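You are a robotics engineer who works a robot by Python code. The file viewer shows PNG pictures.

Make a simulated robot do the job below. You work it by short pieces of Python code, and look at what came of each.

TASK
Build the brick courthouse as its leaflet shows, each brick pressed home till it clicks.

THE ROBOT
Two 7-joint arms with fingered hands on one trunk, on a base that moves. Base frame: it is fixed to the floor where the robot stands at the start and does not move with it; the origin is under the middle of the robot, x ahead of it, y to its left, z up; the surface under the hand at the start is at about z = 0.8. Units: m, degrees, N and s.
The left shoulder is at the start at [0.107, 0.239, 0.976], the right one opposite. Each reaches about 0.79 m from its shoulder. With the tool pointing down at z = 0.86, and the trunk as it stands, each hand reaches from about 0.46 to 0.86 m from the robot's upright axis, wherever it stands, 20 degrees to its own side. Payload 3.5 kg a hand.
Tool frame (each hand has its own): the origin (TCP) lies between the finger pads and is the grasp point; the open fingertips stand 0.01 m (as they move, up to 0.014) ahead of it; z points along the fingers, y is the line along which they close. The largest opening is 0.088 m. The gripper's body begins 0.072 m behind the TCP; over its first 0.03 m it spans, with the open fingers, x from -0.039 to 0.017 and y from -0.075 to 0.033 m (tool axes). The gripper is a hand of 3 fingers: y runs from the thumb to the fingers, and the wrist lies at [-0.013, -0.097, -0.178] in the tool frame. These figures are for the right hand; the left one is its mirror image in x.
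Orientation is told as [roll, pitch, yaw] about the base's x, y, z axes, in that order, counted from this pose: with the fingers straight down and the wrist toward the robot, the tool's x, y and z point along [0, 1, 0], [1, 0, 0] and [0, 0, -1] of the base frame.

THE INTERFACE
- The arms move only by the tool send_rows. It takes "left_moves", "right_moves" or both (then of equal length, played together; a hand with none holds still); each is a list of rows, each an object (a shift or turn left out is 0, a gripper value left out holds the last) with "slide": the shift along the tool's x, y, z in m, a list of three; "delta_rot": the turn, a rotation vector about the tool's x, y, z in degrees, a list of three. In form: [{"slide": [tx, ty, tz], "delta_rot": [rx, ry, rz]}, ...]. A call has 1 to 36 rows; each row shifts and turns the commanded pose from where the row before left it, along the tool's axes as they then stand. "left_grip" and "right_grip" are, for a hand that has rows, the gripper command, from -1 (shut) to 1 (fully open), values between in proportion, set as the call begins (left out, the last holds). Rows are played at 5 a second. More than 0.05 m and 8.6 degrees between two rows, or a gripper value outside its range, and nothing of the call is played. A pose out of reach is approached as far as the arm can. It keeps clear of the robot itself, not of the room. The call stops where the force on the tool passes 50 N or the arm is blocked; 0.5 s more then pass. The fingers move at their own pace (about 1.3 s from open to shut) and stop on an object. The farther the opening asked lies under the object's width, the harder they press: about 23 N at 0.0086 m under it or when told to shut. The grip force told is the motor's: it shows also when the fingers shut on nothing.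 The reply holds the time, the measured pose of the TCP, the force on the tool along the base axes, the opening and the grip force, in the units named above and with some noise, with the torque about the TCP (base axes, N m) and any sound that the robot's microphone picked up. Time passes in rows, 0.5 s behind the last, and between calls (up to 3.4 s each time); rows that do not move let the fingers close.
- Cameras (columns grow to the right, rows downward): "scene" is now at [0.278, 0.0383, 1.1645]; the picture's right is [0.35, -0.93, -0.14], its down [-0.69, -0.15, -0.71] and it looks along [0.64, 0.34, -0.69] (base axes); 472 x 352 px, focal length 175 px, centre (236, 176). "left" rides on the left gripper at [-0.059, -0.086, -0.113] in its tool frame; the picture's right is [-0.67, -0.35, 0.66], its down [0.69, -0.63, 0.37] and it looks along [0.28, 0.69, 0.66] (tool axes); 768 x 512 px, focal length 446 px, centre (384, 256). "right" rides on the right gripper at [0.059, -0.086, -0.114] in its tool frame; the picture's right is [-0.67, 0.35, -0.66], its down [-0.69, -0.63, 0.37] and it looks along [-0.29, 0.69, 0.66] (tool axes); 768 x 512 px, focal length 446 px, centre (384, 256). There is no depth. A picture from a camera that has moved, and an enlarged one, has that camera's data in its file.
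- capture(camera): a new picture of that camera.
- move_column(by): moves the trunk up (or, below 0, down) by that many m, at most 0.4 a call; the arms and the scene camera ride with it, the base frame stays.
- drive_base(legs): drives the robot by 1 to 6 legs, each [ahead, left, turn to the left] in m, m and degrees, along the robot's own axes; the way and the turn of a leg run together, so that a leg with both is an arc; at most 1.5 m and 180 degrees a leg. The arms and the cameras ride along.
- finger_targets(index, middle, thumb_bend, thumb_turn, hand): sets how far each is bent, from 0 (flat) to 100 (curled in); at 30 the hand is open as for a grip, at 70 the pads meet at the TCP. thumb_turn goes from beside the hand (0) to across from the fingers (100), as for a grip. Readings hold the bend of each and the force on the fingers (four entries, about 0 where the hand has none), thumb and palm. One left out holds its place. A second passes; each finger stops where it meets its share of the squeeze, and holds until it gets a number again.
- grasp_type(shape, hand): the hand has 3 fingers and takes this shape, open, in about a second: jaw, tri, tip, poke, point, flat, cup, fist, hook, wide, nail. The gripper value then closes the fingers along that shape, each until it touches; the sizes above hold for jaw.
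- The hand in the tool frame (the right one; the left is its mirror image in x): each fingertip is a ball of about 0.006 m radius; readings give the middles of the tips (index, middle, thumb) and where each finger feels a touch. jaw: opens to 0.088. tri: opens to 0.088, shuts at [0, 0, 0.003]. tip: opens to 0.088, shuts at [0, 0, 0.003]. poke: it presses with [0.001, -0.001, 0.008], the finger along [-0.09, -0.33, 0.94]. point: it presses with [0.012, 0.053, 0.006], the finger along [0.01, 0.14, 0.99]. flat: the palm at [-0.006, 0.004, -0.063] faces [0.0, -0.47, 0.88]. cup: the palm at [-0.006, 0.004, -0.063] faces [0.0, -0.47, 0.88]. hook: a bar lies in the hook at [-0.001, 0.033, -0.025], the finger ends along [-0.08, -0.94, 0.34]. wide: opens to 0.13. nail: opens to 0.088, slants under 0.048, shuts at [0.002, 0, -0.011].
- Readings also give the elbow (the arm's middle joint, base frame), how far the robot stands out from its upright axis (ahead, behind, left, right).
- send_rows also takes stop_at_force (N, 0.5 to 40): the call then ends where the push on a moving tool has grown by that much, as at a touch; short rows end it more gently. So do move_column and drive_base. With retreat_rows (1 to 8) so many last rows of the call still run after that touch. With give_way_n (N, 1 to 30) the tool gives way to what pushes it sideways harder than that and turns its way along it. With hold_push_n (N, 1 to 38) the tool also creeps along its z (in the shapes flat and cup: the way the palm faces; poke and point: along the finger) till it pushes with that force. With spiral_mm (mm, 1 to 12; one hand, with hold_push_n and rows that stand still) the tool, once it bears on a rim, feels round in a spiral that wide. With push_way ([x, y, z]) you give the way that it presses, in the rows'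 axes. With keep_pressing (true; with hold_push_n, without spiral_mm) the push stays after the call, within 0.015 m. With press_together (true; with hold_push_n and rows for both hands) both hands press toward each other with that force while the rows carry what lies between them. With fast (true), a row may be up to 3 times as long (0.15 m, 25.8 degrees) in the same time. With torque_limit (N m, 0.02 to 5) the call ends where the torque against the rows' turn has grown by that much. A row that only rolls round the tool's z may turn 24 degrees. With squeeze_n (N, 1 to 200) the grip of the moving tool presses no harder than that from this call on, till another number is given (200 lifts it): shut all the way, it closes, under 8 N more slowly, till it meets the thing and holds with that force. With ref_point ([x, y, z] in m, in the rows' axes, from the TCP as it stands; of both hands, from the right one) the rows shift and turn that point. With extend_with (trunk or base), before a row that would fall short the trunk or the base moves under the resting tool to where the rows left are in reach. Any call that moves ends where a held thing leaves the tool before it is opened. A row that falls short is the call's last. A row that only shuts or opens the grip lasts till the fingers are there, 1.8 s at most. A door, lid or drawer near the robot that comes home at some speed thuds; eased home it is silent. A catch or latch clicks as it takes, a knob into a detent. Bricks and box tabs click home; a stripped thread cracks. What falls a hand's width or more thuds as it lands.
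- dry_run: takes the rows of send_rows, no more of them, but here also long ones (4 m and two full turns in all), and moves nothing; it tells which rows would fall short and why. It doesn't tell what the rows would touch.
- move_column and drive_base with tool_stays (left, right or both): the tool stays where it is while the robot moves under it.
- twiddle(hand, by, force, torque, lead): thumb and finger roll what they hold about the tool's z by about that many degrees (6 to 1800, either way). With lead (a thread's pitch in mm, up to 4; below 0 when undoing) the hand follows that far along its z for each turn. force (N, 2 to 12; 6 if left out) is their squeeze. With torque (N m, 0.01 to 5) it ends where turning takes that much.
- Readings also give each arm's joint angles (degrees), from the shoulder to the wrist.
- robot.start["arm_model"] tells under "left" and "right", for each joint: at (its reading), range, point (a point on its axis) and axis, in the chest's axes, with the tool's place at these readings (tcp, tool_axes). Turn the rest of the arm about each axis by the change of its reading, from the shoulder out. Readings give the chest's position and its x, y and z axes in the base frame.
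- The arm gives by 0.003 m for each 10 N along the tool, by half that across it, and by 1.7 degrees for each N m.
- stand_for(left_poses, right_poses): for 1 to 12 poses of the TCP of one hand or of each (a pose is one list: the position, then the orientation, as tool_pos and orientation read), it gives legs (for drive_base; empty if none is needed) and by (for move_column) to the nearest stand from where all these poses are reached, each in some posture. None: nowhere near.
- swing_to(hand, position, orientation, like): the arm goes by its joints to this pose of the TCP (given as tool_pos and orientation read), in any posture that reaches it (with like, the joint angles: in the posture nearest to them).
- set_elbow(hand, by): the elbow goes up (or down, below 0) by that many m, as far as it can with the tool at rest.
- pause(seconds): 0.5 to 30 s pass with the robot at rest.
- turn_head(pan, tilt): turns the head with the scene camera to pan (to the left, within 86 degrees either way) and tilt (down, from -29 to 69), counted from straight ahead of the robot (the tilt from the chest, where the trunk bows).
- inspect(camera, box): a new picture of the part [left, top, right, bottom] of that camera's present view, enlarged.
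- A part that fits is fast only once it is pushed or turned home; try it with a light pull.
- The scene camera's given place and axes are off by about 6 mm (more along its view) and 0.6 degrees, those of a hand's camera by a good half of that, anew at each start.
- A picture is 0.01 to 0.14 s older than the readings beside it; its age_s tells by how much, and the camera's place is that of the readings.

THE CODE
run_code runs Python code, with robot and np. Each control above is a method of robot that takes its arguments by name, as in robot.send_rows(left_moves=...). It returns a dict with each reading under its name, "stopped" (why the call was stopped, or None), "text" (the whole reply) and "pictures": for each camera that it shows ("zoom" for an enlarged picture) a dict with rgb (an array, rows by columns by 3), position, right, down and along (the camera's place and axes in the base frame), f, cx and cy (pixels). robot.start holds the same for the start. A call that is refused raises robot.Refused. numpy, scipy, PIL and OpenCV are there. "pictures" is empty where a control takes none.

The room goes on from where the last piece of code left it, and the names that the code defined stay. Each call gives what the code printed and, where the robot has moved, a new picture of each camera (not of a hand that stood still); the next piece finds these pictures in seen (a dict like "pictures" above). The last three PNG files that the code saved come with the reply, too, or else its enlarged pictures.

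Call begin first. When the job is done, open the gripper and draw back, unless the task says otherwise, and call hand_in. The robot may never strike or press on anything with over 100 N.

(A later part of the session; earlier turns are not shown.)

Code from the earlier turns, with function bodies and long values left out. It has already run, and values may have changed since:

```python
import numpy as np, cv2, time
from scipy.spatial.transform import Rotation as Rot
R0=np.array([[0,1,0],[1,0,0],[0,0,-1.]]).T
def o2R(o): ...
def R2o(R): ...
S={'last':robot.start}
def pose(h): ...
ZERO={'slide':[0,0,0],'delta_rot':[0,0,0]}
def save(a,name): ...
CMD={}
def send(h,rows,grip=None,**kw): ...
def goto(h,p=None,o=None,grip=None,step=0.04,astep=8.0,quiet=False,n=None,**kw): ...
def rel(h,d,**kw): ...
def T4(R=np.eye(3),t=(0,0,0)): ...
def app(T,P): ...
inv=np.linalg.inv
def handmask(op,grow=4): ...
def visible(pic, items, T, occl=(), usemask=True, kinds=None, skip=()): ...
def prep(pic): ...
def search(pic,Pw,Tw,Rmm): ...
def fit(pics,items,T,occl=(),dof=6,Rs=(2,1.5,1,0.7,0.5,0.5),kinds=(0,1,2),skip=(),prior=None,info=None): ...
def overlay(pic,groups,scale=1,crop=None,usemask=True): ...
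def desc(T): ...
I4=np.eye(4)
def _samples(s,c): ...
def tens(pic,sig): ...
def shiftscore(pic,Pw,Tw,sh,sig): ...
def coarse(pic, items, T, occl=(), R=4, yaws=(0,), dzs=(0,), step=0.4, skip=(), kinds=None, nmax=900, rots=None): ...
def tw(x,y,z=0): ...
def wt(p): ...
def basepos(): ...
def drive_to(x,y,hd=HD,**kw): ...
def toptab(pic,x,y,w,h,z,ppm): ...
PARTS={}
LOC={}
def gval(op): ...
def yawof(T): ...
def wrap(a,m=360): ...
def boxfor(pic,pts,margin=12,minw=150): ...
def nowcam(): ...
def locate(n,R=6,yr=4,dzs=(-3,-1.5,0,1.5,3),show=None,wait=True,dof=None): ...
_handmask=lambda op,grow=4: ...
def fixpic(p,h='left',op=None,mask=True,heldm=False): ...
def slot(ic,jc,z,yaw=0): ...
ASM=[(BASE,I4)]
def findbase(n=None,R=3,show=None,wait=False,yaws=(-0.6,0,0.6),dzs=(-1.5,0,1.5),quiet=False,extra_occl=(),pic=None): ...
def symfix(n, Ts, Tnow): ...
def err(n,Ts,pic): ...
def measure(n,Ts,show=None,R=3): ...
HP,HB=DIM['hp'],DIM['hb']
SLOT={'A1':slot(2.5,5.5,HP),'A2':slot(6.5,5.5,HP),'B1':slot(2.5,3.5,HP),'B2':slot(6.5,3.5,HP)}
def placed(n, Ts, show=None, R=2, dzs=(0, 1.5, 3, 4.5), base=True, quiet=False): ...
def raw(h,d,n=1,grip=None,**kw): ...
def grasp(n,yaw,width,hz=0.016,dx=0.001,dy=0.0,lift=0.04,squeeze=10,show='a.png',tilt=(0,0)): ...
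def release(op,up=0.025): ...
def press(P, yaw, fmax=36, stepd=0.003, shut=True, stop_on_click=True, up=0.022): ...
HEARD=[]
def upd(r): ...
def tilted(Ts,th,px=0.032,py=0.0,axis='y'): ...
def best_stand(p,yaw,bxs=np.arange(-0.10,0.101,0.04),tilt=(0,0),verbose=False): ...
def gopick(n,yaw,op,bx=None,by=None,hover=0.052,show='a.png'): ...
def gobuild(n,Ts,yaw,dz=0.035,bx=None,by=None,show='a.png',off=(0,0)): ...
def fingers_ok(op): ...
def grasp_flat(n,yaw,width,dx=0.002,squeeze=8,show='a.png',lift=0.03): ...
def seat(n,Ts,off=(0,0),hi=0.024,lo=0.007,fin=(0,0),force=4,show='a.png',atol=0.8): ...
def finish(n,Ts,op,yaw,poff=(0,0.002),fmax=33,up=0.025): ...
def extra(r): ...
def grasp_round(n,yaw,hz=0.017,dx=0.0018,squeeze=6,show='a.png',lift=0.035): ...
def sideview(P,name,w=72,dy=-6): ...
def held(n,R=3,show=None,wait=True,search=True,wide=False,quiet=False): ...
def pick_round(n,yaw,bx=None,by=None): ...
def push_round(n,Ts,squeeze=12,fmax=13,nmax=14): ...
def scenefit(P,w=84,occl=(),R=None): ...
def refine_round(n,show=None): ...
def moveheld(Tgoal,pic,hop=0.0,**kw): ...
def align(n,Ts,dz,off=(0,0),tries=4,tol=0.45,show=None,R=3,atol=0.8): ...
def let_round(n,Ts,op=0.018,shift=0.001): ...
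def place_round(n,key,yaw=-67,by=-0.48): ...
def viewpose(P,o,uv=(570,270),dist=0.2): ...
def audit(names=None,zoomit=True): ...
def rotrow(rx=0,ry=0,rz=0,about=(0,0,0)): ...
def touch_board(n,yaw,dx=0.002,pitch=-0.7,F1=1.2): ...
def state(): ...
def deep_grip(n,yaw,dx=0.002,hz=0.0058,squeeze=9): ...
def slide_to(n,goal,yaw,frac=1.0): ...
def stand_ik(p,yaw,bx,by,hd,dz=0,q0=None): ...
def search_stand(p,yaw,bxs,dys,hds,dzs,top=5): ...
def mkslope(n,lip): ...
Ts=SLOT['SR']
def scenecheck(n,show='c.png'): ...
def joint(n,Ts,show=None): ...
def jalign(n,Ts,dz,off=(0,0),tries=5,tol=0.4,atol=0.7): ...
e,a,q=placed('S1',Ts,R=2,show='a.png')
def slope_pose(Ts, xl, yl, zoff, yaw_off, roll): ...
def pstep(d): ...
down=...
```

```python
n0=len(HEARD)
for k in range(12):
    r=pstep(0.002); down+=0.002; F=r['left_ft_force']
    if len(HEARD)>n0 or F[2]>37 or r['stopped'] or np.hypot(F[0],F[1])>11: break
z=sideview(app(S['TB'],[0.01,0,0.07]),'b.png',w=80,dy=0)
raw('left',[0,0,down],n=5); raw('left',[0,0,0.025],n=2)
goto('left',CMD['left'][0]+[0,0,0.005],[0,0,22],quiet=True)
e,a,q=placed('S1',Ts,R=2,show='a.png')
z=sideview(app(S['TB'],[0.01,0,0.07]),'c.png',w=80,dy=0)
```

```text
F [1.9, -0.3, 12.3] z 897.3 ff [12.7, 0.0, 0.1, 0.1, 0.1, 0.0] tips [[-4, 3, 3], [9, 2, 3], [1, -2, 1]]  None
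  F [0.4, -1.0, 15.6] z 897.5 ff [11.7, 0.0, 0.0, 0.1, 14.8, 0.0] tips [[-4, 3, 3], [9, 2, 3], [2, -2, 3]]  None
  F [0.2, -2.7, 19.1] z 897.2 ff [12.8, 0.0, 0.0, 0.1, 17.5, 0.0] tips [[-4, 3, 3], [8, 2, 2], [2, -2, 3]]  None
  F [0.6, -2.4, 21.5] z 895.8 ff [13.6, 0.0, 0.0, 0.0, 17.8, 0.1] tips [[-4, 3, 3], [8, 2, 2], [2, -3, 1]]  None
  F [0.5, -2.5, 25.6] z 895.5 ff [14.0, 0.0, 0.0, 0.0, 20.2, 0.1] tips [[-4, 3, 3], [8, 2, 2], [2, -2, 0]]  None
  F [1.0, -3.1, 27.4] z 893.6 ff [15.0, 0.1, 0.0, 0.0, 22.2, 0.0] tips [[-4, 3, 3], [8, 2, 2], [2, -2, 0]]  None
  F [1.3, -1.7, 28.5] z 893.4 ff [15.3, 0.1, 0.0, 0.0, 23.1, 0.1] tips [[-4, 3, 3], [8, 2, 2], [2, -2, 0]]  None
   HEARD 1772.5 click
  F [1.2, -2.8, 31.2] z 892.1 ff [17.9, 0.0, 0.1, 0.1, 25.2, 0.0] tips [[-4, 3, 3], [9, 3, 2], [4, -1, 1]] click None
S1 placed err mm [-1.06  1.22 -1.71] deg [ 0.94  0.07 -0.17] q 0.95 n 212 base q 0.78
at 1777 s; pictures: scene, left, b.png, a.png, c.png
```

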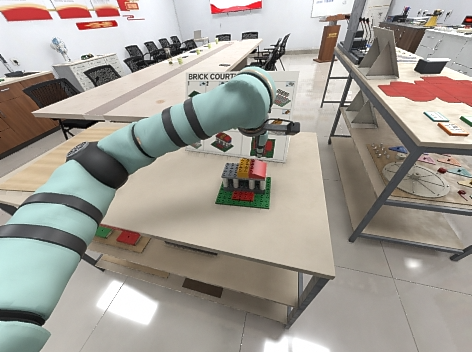

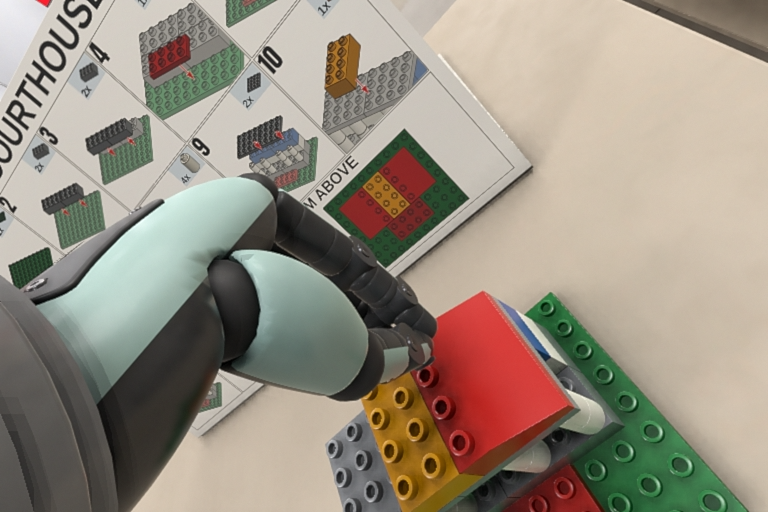

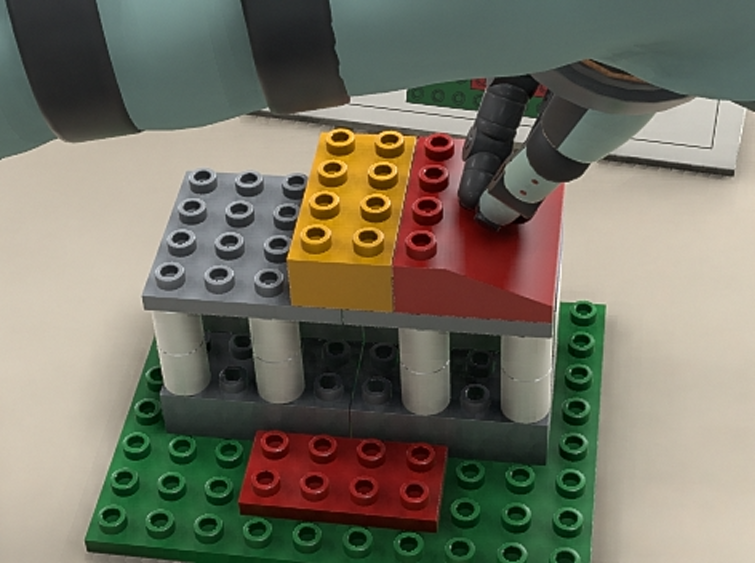

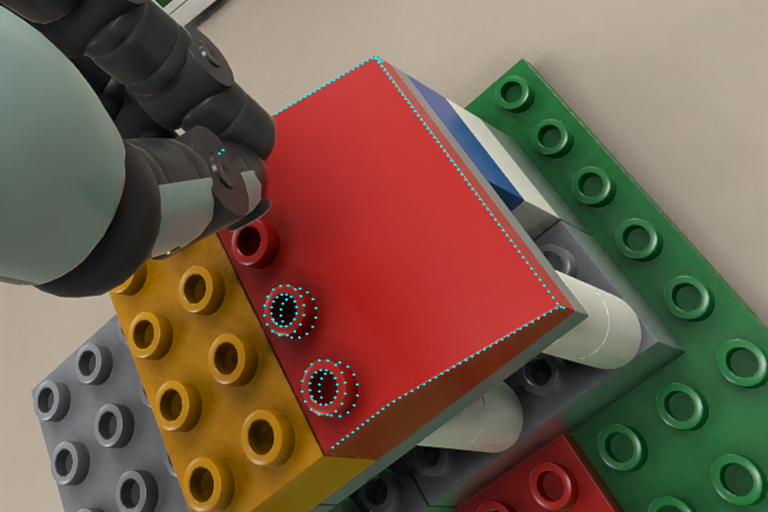

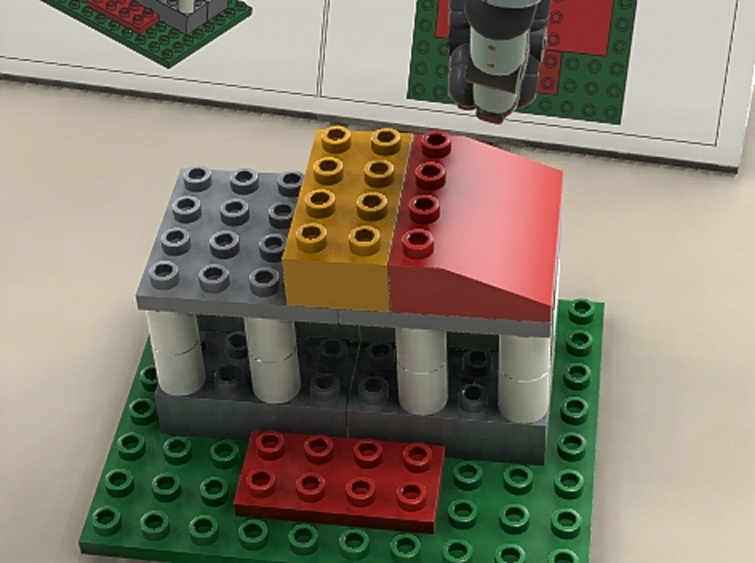

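```python
ASM.append((PARTS['S1'],SLOT['SR']))
pic,q=gopick('S2',16.6,0.060,hover=0.05); print(fingers_ok(0.060))
```

```text
[(31, np.float64(0.1), np.float64(-0.03), array([ 84.,  48., -44.,  64.,  76., -80.,  51.])), (31, np.float64(0.1), np.float64(0.05), array([ 89.,  40., -50.,  63.,  74., -82.,  61.])), (30, np.float64(0.1), np.float64(0.13), array([ 94.,  30., -52.,  56.,  71., -83.,  67.]))]
base at [ 0.054 -0.029 18.   ] None []
base at [ 0.096 -0.03  17.9  ] None []
left t 1787.6 pos [0.744, 0.463, 0.859] ori [-0.2, -0.3, 16.4] F [-1.2, 0.1, 0.1] M [0.0, 0.02, 0.0] open 0.0585 gf 0.1 stopped None
[85.2, 48.6, -41.1, 65.1, 78.4, -84.9, 52.1] [0.363, 0.4724, 0.9753]
S2 at (749.3 461.7 808.4)mm rpy(0.00 0.00 16.67) score 0.55 q 0.83
True
at 1789 s; pictures: scene, right, left, a.png
```

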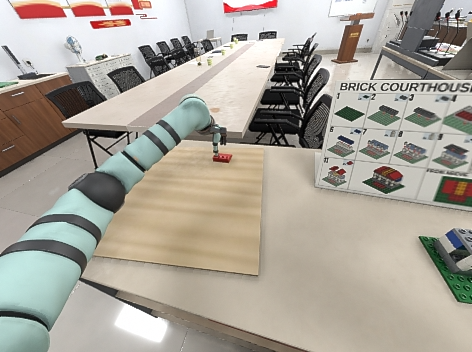

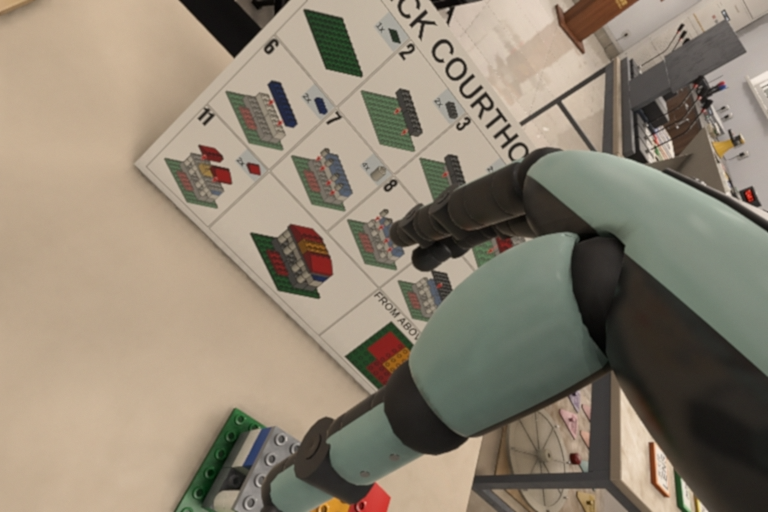

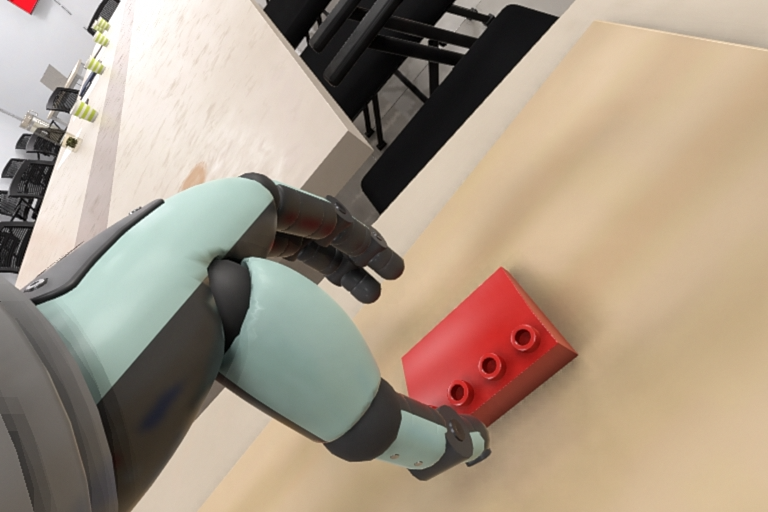

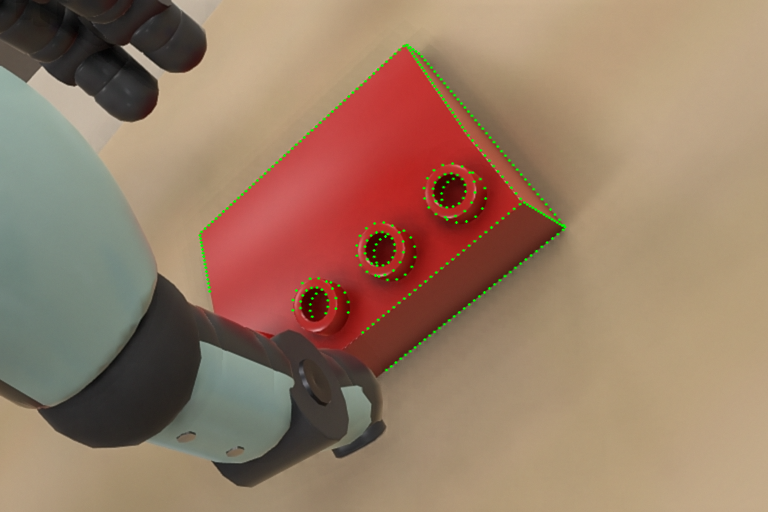

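```python
touch_board('S2',yawof(LOC['S2']),F1=1.0)
raw('left',[0,0,0.001])
r=send('left',[ZERO]*4,gval(0.043),squeeze_n=3); state()
S['H']=inv(T4(pose('left')[1],CMD['left'][0]))@LOC['S2']
pic,q=held('S2',show='a.png')
if q>0.7 and slide_to('S2',tw(0.80,0.215),25):
    slide_to('S2',tw(0.72,0.23),40)
```

```text
12.5 0.7 [0.0, 0.0, 0.1, 0.0, 0.0, 0.0]; 11.5 0.2 [0.1, 0.0, 0.1, 0.1, 0.0, 0.1]; 10.5 0.0 [0.0, 0.0, 0.0, 0.1, 0.0, 0.0]; 9.5 -0.0 [0.0, 0.1, 0.0, 0.0, 0.0, 0.1]; 8.5 1.2 [0.1, 1.3, 0.1, 0.1, 0.0, 0.0]; 
op 0.0448 F [-0.67, -0.01, 1.73] ff [1.9, 0.3, 0.0, 0.0, 3.7, 0.0] touch [[-0.0049, 0.0227, 0.0037], None, [-0.0013, -0.0286, 0.0059]] tips [[-0.0051, 0.0271, 0.0024], [0.0086, 0.027, 0.0032], [0.0006, -0.0304, 0.0026]]
S2 held (-1.7 2.8 -9.9)mm rpy(0.17 -0.01 -0.39) score 0.49 q 0.93 n 277
op 0.0442 F [0.11, 0.23, 2.05] ff [2.6, 0.6, 0.0, 0.0, 4.7, 0.0] touch [[-0.0052, 0.0242, 0.0041], [0.0093, 0.0233, 0.0038], [-0.0014, -0.0277, 0.006]] tips [[-0.0051, 0.0271, 0.0024], [0.0086, 0.029, 0.0026], [0.0003, -0.0297, 0.0036]]
S2 held (-1.1 3.0 -10.2)mm rpy(0.12 0.40 -0.69) score 0.50 q 0.92 n 273
  now (694.9 452.1 807.7)mm rpy(0.04 -0.49 24.79) [0.8006 0.2153] None
op 0.0443 F [0.28, 0.15, 2.03] ff [2.7, 0.5, 0.1, 0.0, 4.5, 0.1] touch [[-0.0041, 0.0236, 0.0043], [0.0087, 0.0231, 0.0033], [-0.0011, -0.0269, 0.0053]] tips [[-0.0051, 0.0271, 0.0024], [0.0095, 0.0283, 0.0033], [0.0003, -0.0297, 0.0036]]
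S2 held (-1.2 2.9 -10.2)mm rpy(0.21 0.35 -0.69) score 0.54 q 0.88 n 273
  now (613.7 441.1 807.7)mm rpy(0.01 -0.50 39.83) [0.72   0.2299] None
at 1808 s; pictures: scene, left, a.png
```

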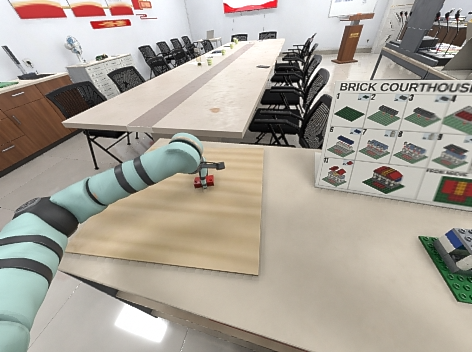

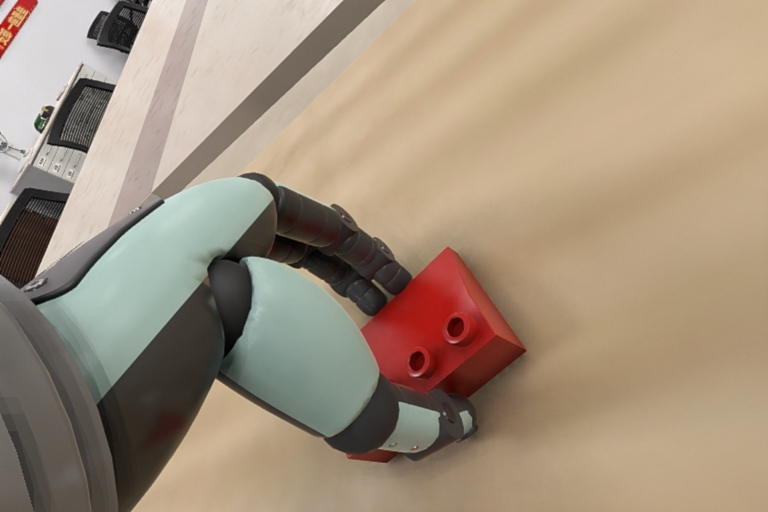

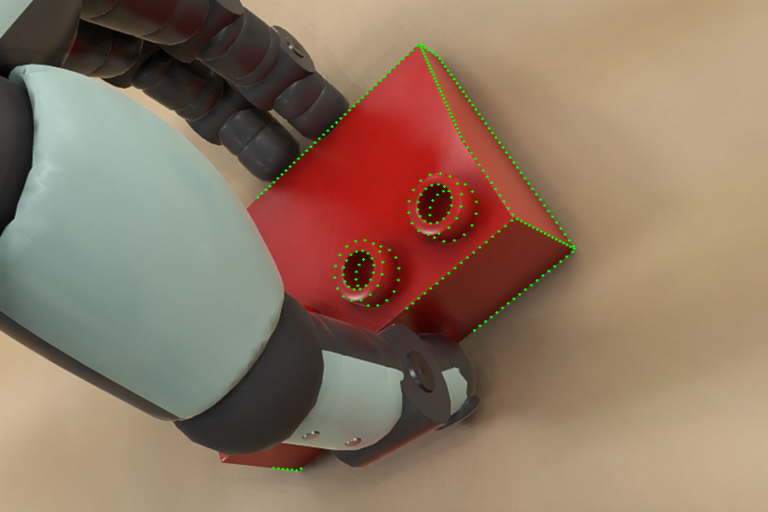

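```python
r=send('left',[ZERO]*4,gval(0.06)); rel('left',[0,0,0.035],step=0.01,quiet=True)
pic,q=gopick('S2',yawof(LOC['S2'])-90,0.076,hover=0.05); print(fingers_ok(0.076))
```

```text
[(37, np.float64(0.1), np.float64(0.07), array([ 71.,  51., -30.,  86., 113., -92.,  -2.])), (37, np.float64(0.1), np.float64(0.15), array([ 77.,  43., -38.,  85., 107., -88.,   5.])), (36, np.float64(0.1), np.float64(-0.01), array([ 65.,  56., -22.,  82., 120., -99., -10.]))]
base at [ 0.105  0.067 18.1  ] None []
left t 1820.0 pos [0.6134, 0.441, 0.8579] ori [0.2, -0.3, -50.4] F [0.2, 0.5, 0.3] M [0.0, 0.01, 0.0] open 0.0774 gf 0.0 stopped None
[69.6, 44.4, -18.6, 86.5, 112.8, -107.3, 5.2] [0.3062, 0.5697, 0.9047]
S2 at (612.1 441.7 808.2)mm rpy(0.00 0.00 39.73) score 0.51 q 0.94
True
at 1821 s; pictures: scene, right, left, a.png
```

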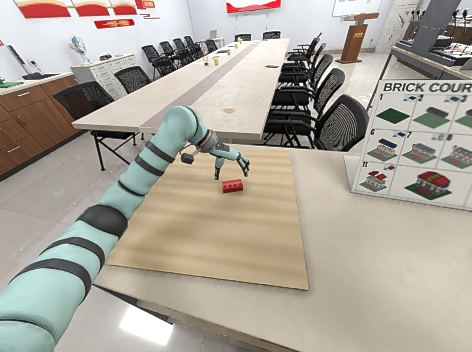

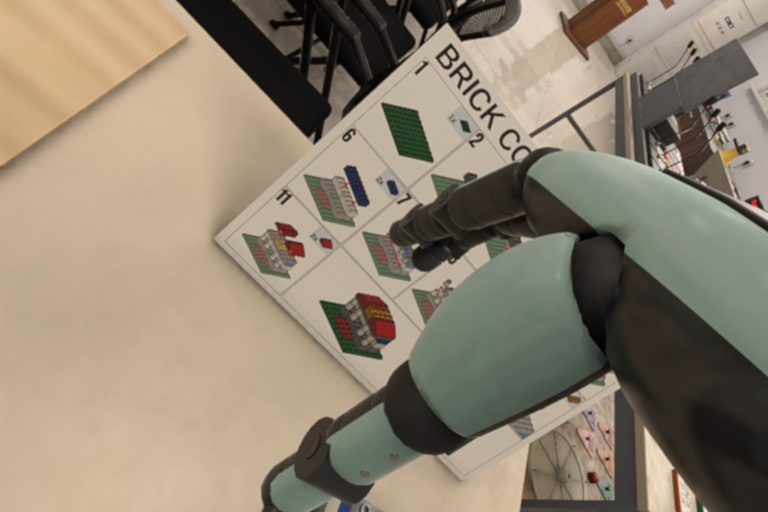

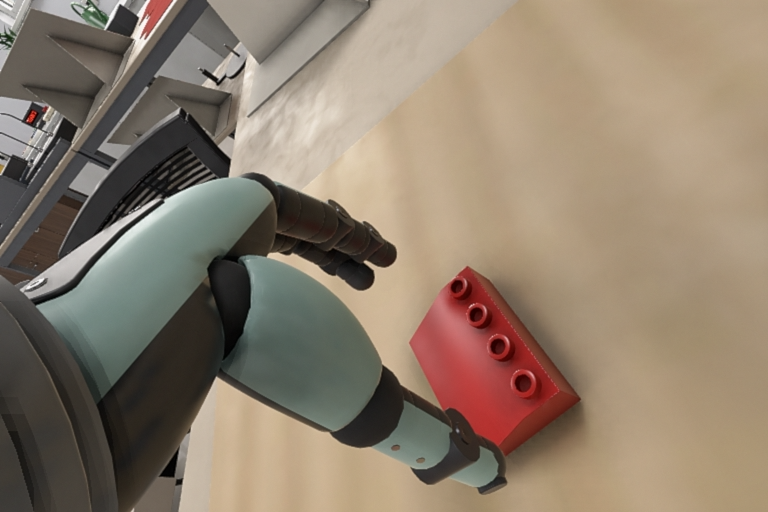

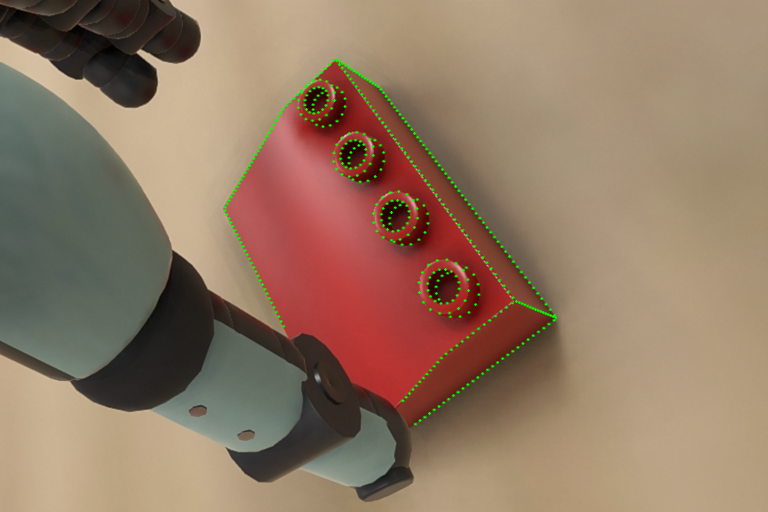

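```python
grasp('S2',yawof(LOC['S2'])-90,0.064,hz=0.0122,dx=0.006,squeeze=9,lift=0.015)
upd(robot.pause(seconds=5)); held('S2',show='a.png'); state()
```

```text
left t 1827.3 pos [0.6074, 0.4381, 0.8203] ori [0.1, -0.1, -50.3] F [0.3, -0.2, 0.3] M [0.0, -0.02, -0.03] open 0.0572 gf 8.7 stopped None
[[-0.005, 0.034, 0.0024], [0.0091, 0.0355, 0.0031], [0.0005, -0.0373, 0.0024]] [4.7, 3.7, 0.0, 0.1, 8.4, 0.0]
S2 held (-1.6 5.9 -12.3)mm rpy(0.19 0.26 90.69) score 0.51 q 0.95 n 370
S2 held (-1.6 5.9 -12.3)mm rpy(0.19 0.27 90.69) score 0.56 q 0.95 n 369
op 0.0572 F [-0.15, 0.2, -0.05] ff [4.8, 3.9, 0.0, 0.0, 8.8, 0.0] touch [[-0.0057, 0.0307, 0.0024], [0.0095, 0.0304, 0.003], [-0.0004, -0.0334, 0.0023]] tips [[-0.005, 0.034, 0.0024], [0.0091, 0.0355, 0.0031], [0.0005, -0.0373, 0.0024]]
at 1835 s; pictures: scene, left, a.png
```

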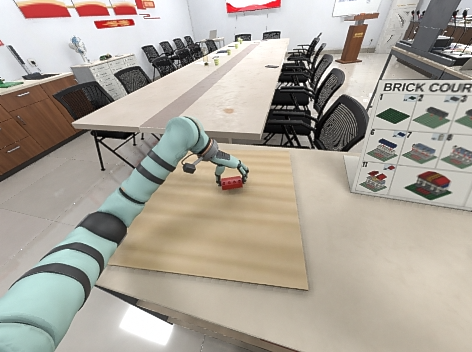

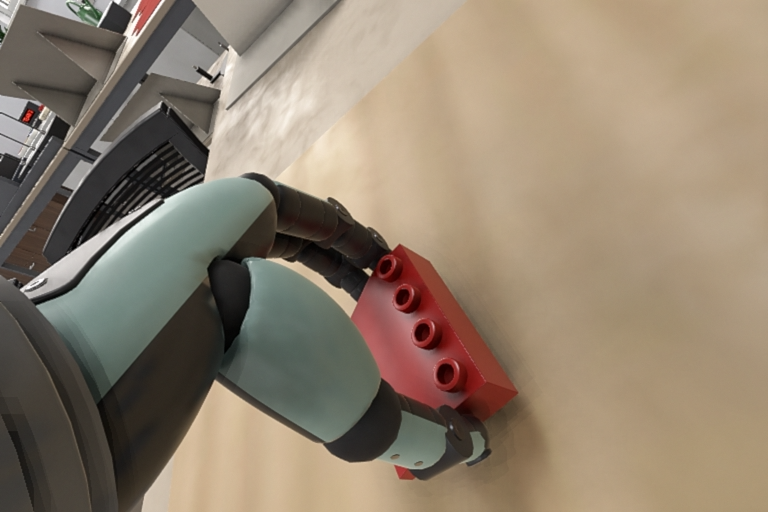

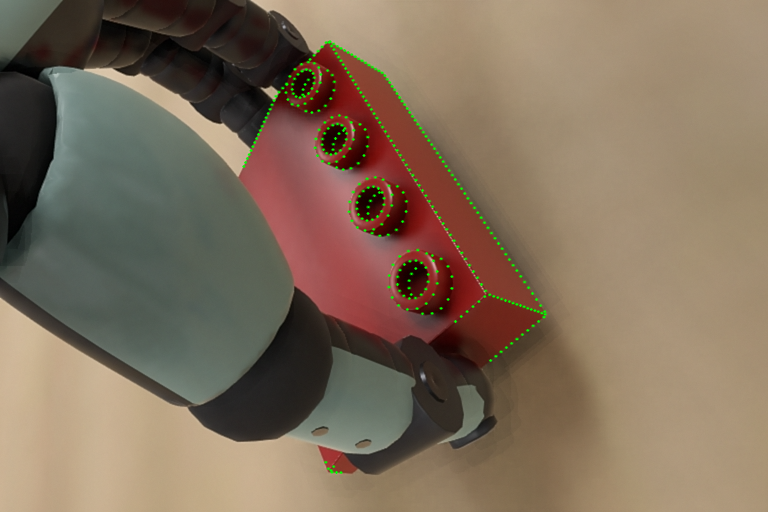

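```python
S['zc']=0.935
Ts=SLOT['SL']
gobuild('S2',Ts,21.4,dz=0.04,bx=-0.03,by=-0.49,off=(-0.003,0))
state()
```

```text
base at [ 0.037  0.065 17.9  ] None []
base at [-0.028 -0.492 17.9  ] None []
left t 1846.0 pos [0.6866, -0.1816, 0.9221] ori [0.2, 0.0, 21.2] F [-0.4, 0.3, -0.5] M [0.01, 0.01, 0.06] open 0.0579 gf 8.4 stopped None
[92.5, 48.3, -48.0, 99.8, 92.9, -118.7, 104.7] [0.4021, -0.012, 1.0055]
S2 held (-1.6 5.9 -12.5)mm rpy(0.01 0.11 91.51) score 0.57 q 0.92 n 370
base (684.3 -224.7 800.7)mm rpy(0.05 -0.14 -67.76) score 0.68 q 0.82 n 1474
(array([-3.2326,  1.1912, 38.8443]), array([-0.078 ,  0.0996,  0.4629]))
op 0.0578 F [-0.33, -0.03, -0.14] ff [4.8, 3.9, 0.0, 0.0, 8.8, 0.1] touch [[-0.0052, 0.0305, 0.0034], [0.0103, 0.0303, 0.0027], [0.0001, -0.0325, 0.0024]] tips [[-0.005, 0.034, 0.0024], [0.0096, 0.034, 0.0025], [-0.0008, -0.0372, 0.0021]]
at 1847 s; pictures: scene, right, left, a.png
```

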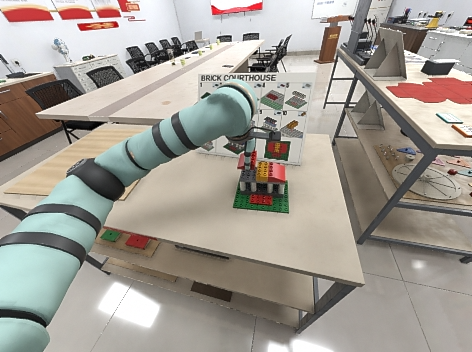

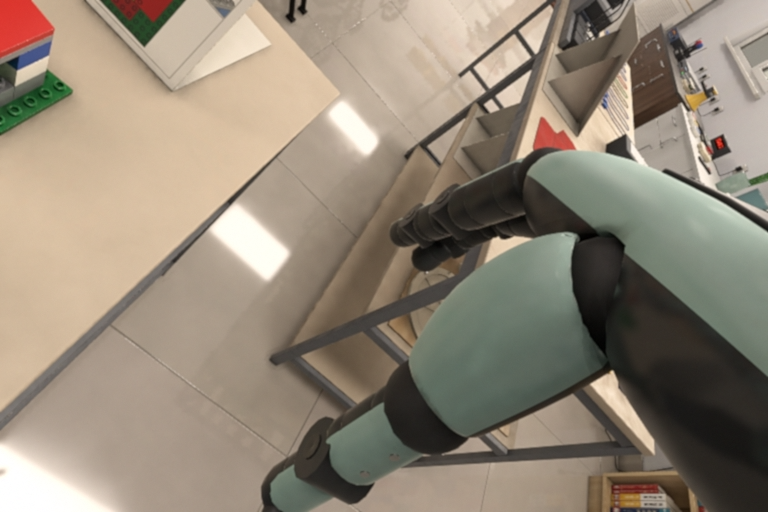

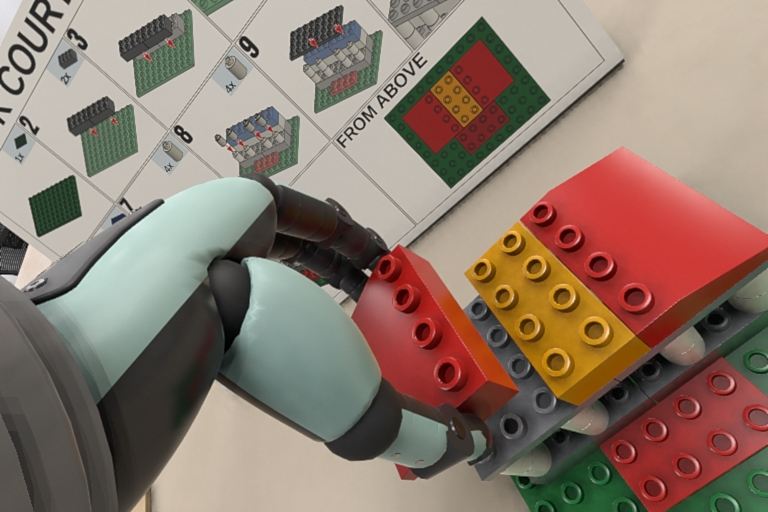

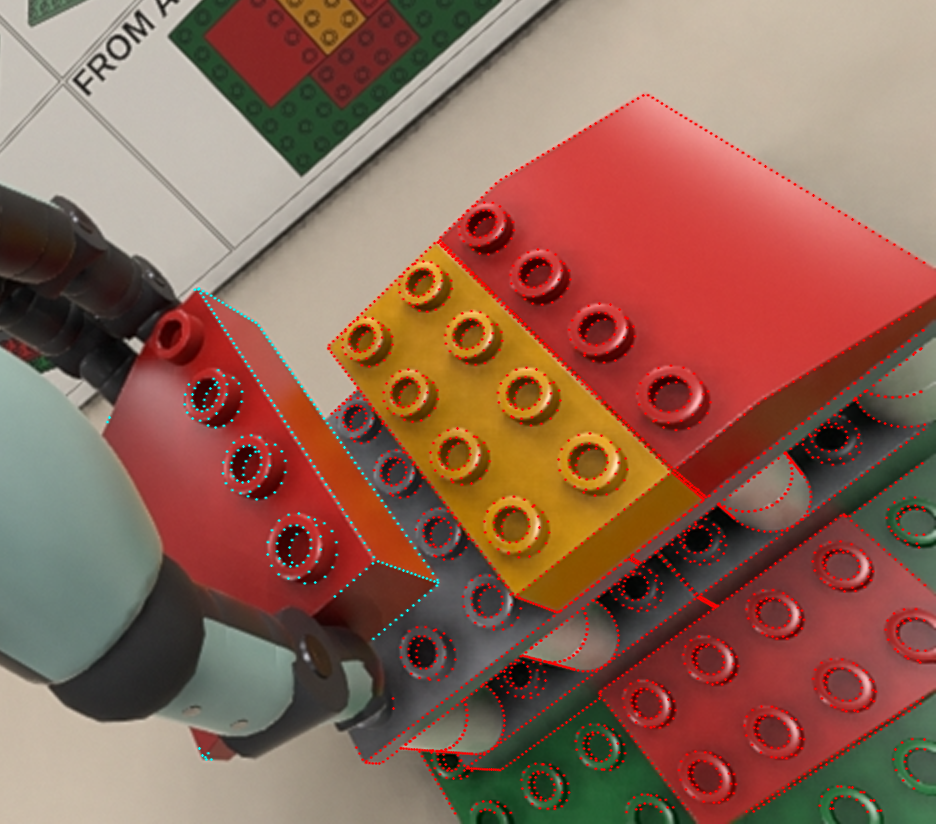

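```python
align('S2',Ts,0.026,off=(-0.0025,0),tol=0.8,tries=3,atol=0.9)
pic,e,a,Tg=joint('S2',Ts)
if jalign('S2',Ts,0.008,off=(-0.0018,0),tol=0.8,tries=3,atol=0.9) and jalign('S2',Ts,0.007,off=(-0.0002,0)):
    r=rel('left',[0,0,-0.009],step=0.001,stop_at_force=4,quiet=True)
pic,e,a,Tg=joint('S2',Ts,show='c.png')
```

```text
err mm [-3.75  1.15 39.09] deg [-0.12  0.37 -0.41] q 0.92 0.82 F [0.53, 0.0, 0.22] H (-1.6 6.4 -12.4)mm rpy(0.05 -0.16 90.64)
  err mm [-2.99  0.3  25.99] deg [-0.15  0.17 -0.39] q 0.93 0.83 F [0.16, -0.01, -0.06] H (-1.7 6.3 -12.3)mm rpy(0.08 0.04 90.65)
  joint err [-2.96  0.27 26.09] [-0.16  0.18 -0.43] q 0.83 n 723 scene q 0.81 H (-1.7 6.3 -12.2)mm rpy(0.10 0.03 90.61) F [0.03, 0.17, -0.63]
  joint err [-2.95  0.25 26.08] [-0.17  0.18 -0.42] q 0.83 n 726 scene q 0.81 H (-1.7 6.3 -12.2)mm rpy(0.11 0.02 90.62) F [-0.18, 0.01, -0.34]
  joint err [-0.85 -0.13  9.43] [-0.25  0.35 -0.41] q 0.89 n 638 scene q 0.81 H (-1.9 6.2 -12.0)mm rpy(0.20 -0.11 90.61) F [-0.38, 0.29, -0.37]
  joint err [-0.98  0.11  8.21] [-0.36 -0.57 -0.69] q 0.89 n 641 scene q 0.81 H (-1.7 5.8 -12.2)mm rpy(0.30 0.82 90.32) F [0.13, -0.01, 0.1]
  joint err [-0.33 -0.08  8.2 ] [-0.3  -0.82  0.37] q 0.89 n 615 scene q 0.81 H (-1.9 5.1 -12.3)mm rpy(0.26 1.06 91.39) F [-0.15, -0.31, -0.15]
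at 1853 s; pictures: scene, left, c.png
```

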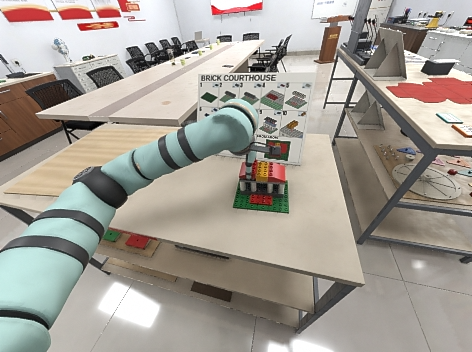

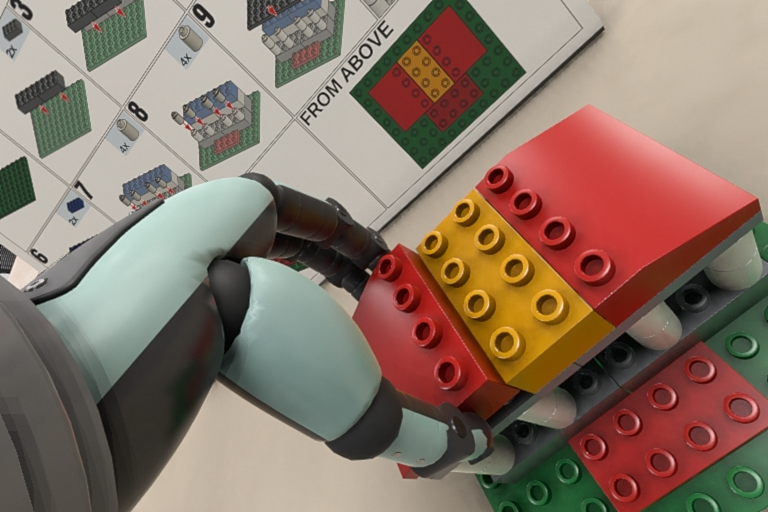

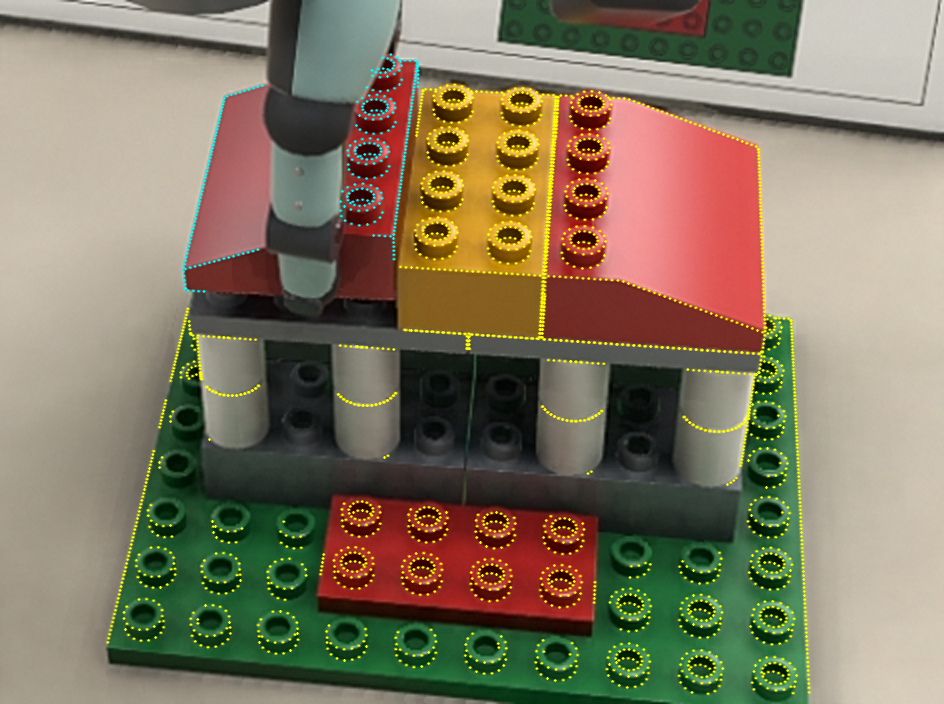

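```python
if jalign('S2',Ts,0.0075,off=(-0.0003,0),tol=0.45,atol=0.9):
    r=rel('left',[0,0,-0.0095],step=0.001,stop_at_force=4,quiet=True)
pic,e,a,Tg=joint('S2',Ts,show='c.png'); state()
```

```text
joint err [-0.35 -0.06  8.18] [-0.29 -0.81  0.37] q 0.89 n 615 scene q 0.81 H (-1.9 5.1 -12.3)mm rpy(0.25 1.04 91.40) F [0.08, 0.25, 0.01]
  joint err [-1.34  0.03  4.34] [0.15 0.37 0.29] q 0.88 n 631 scene q 0.81 H (-1.9 6.0 -11.8)mm rpy(-0.16 -0.12 91.29) F [-0.13, 0.27, 1.4]
op 0.0585 F [-0.03, 0.27, 1.14] ff [4.9, 4.0, 0.1, 0.1, 9.0, 0.1] touch [[-0.0041, 0.0315, 0.0025], [0.0098, 0.0307, 0.0033], [0.0007, -0.0337, 0.0027]] tips [[-0.0045, 0.0342, 0.0026], [0.0098, 0.0342, 0.0031], [0.0, -0.0364, 0.0024]]
at 1857 s; pictures: scene, left, c.png
```

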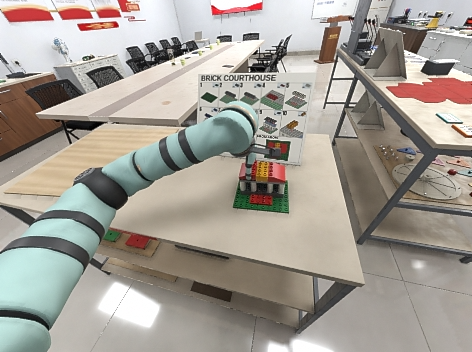

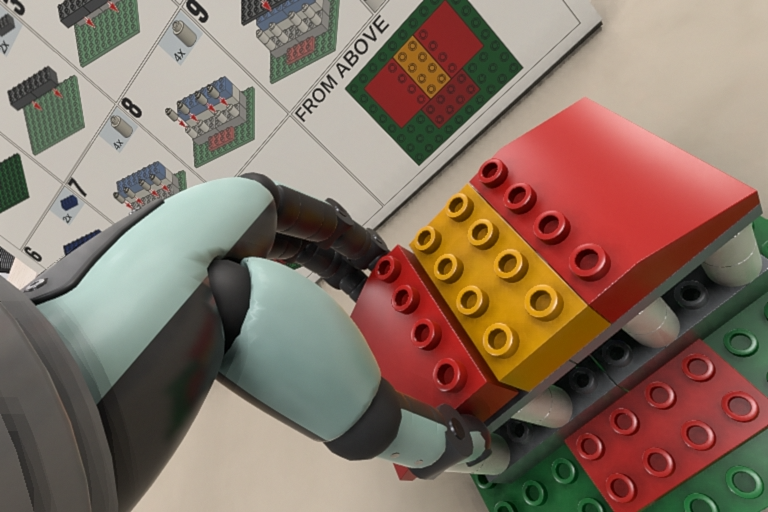

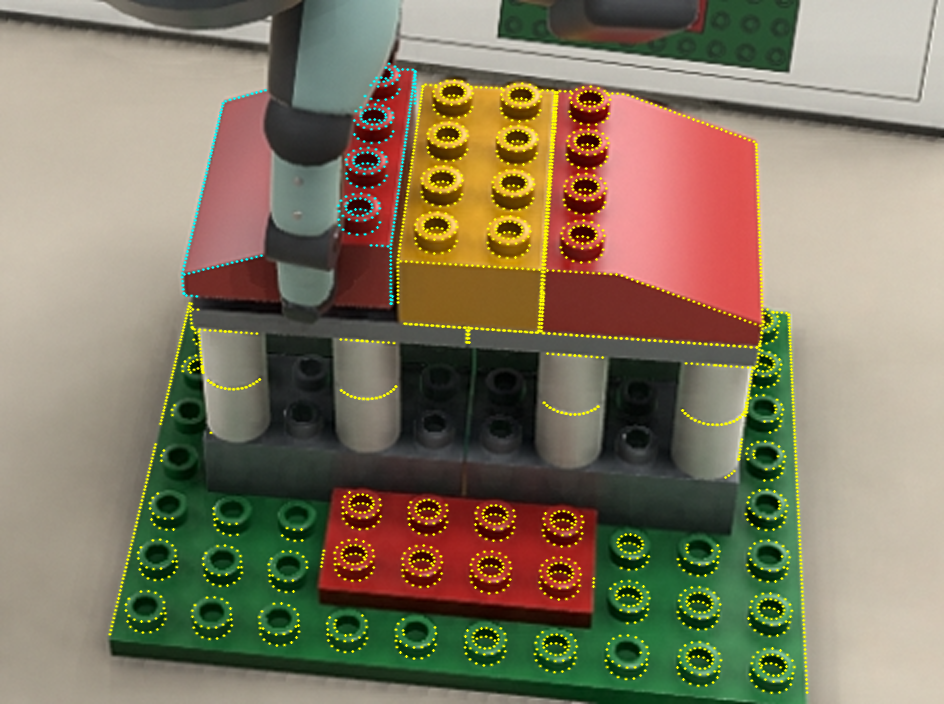

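```python
ui=S['TB'][:3,0]
for k in range(4):
    raw('left',ui*min(0.0009,max(0.0003,-e[0]/1000))+[0,0,-0.0003]); pic,e,a,Tg=joint('S2',Ts,show='c.png')
    if e[0]>-0.45: break
raw('left',[0,0,-0.001]); pic,e,a,Tg=joint('S2',Ts,show='c.png')
```

```text
joint err [-0.06  0.08  3.84] [ 0.07  0.75 -0.1 ] q 0.91 n 607 scene q 0.80 H (-2.0 6.2 -11.9)mm rpy(-0.11 -0.51 91.04) F [-0.55, -0.13, 0.56]
  joint err [-0.07  0.06  3.82] [ 0.06  0.73 -0.1 ] q 0.91 n 603 scene q 0.79 H (-2.0 6.1 -11.7)mm rpy(-0.10 -0.48 91.04) F [0.03, -0.81, 1.36]
at 1859 s; pictures: scene, c.png
```

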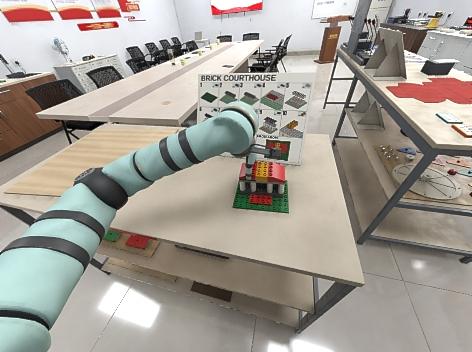

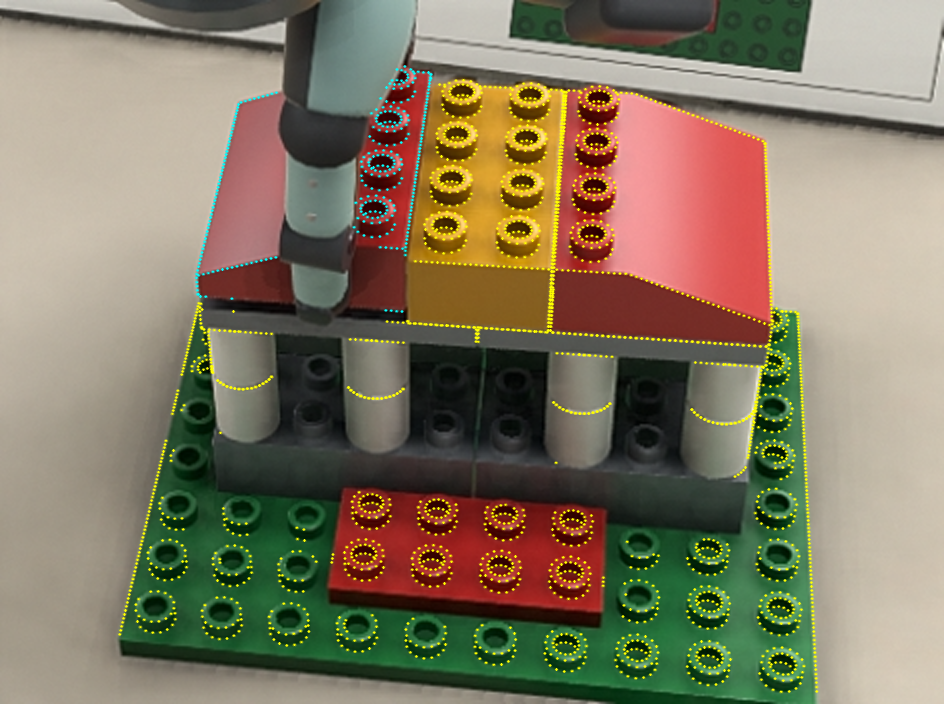

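```python
raw('left',[0,0,-0.002],n=2); pic,e,a,Tg=joint('S2',Ts); raw('left',[0,0,0.002],n=2)
release(0.075,up=0.035); e,a,q=placed('S2',Ts,R=2,show='a.png')
z=sideview(app(S['TB'],[-0.01,0,0.07]),'c.png',w=80,dy=0)
```

```text
joint err [-0.13  0.09  3.59] [ 0.07  0.88 -0.11] q 0.91 n 615 scene q 0.82 H (-1.8 6.0 -11.3)mm rpy(-0.02 -0.64 90.91) F [0.68, -0.13, 6.01]
left t 1862.2 pos [0.6879, -0.1845, 0.8859] ori [0.1, 0.0, 21.1] F [0.0, 0.3, 1.0] M [0.01, 0.02, -0.02] open 0.074 gf 0.0 stopped None
S2 placed err mm [-0.17  0.06  3.54] deg [-0.03  0.89 -0.09] q 0.99 n 337 base q 0.82
at 1864 s; pictures: scene, left, a.png, c.png
```

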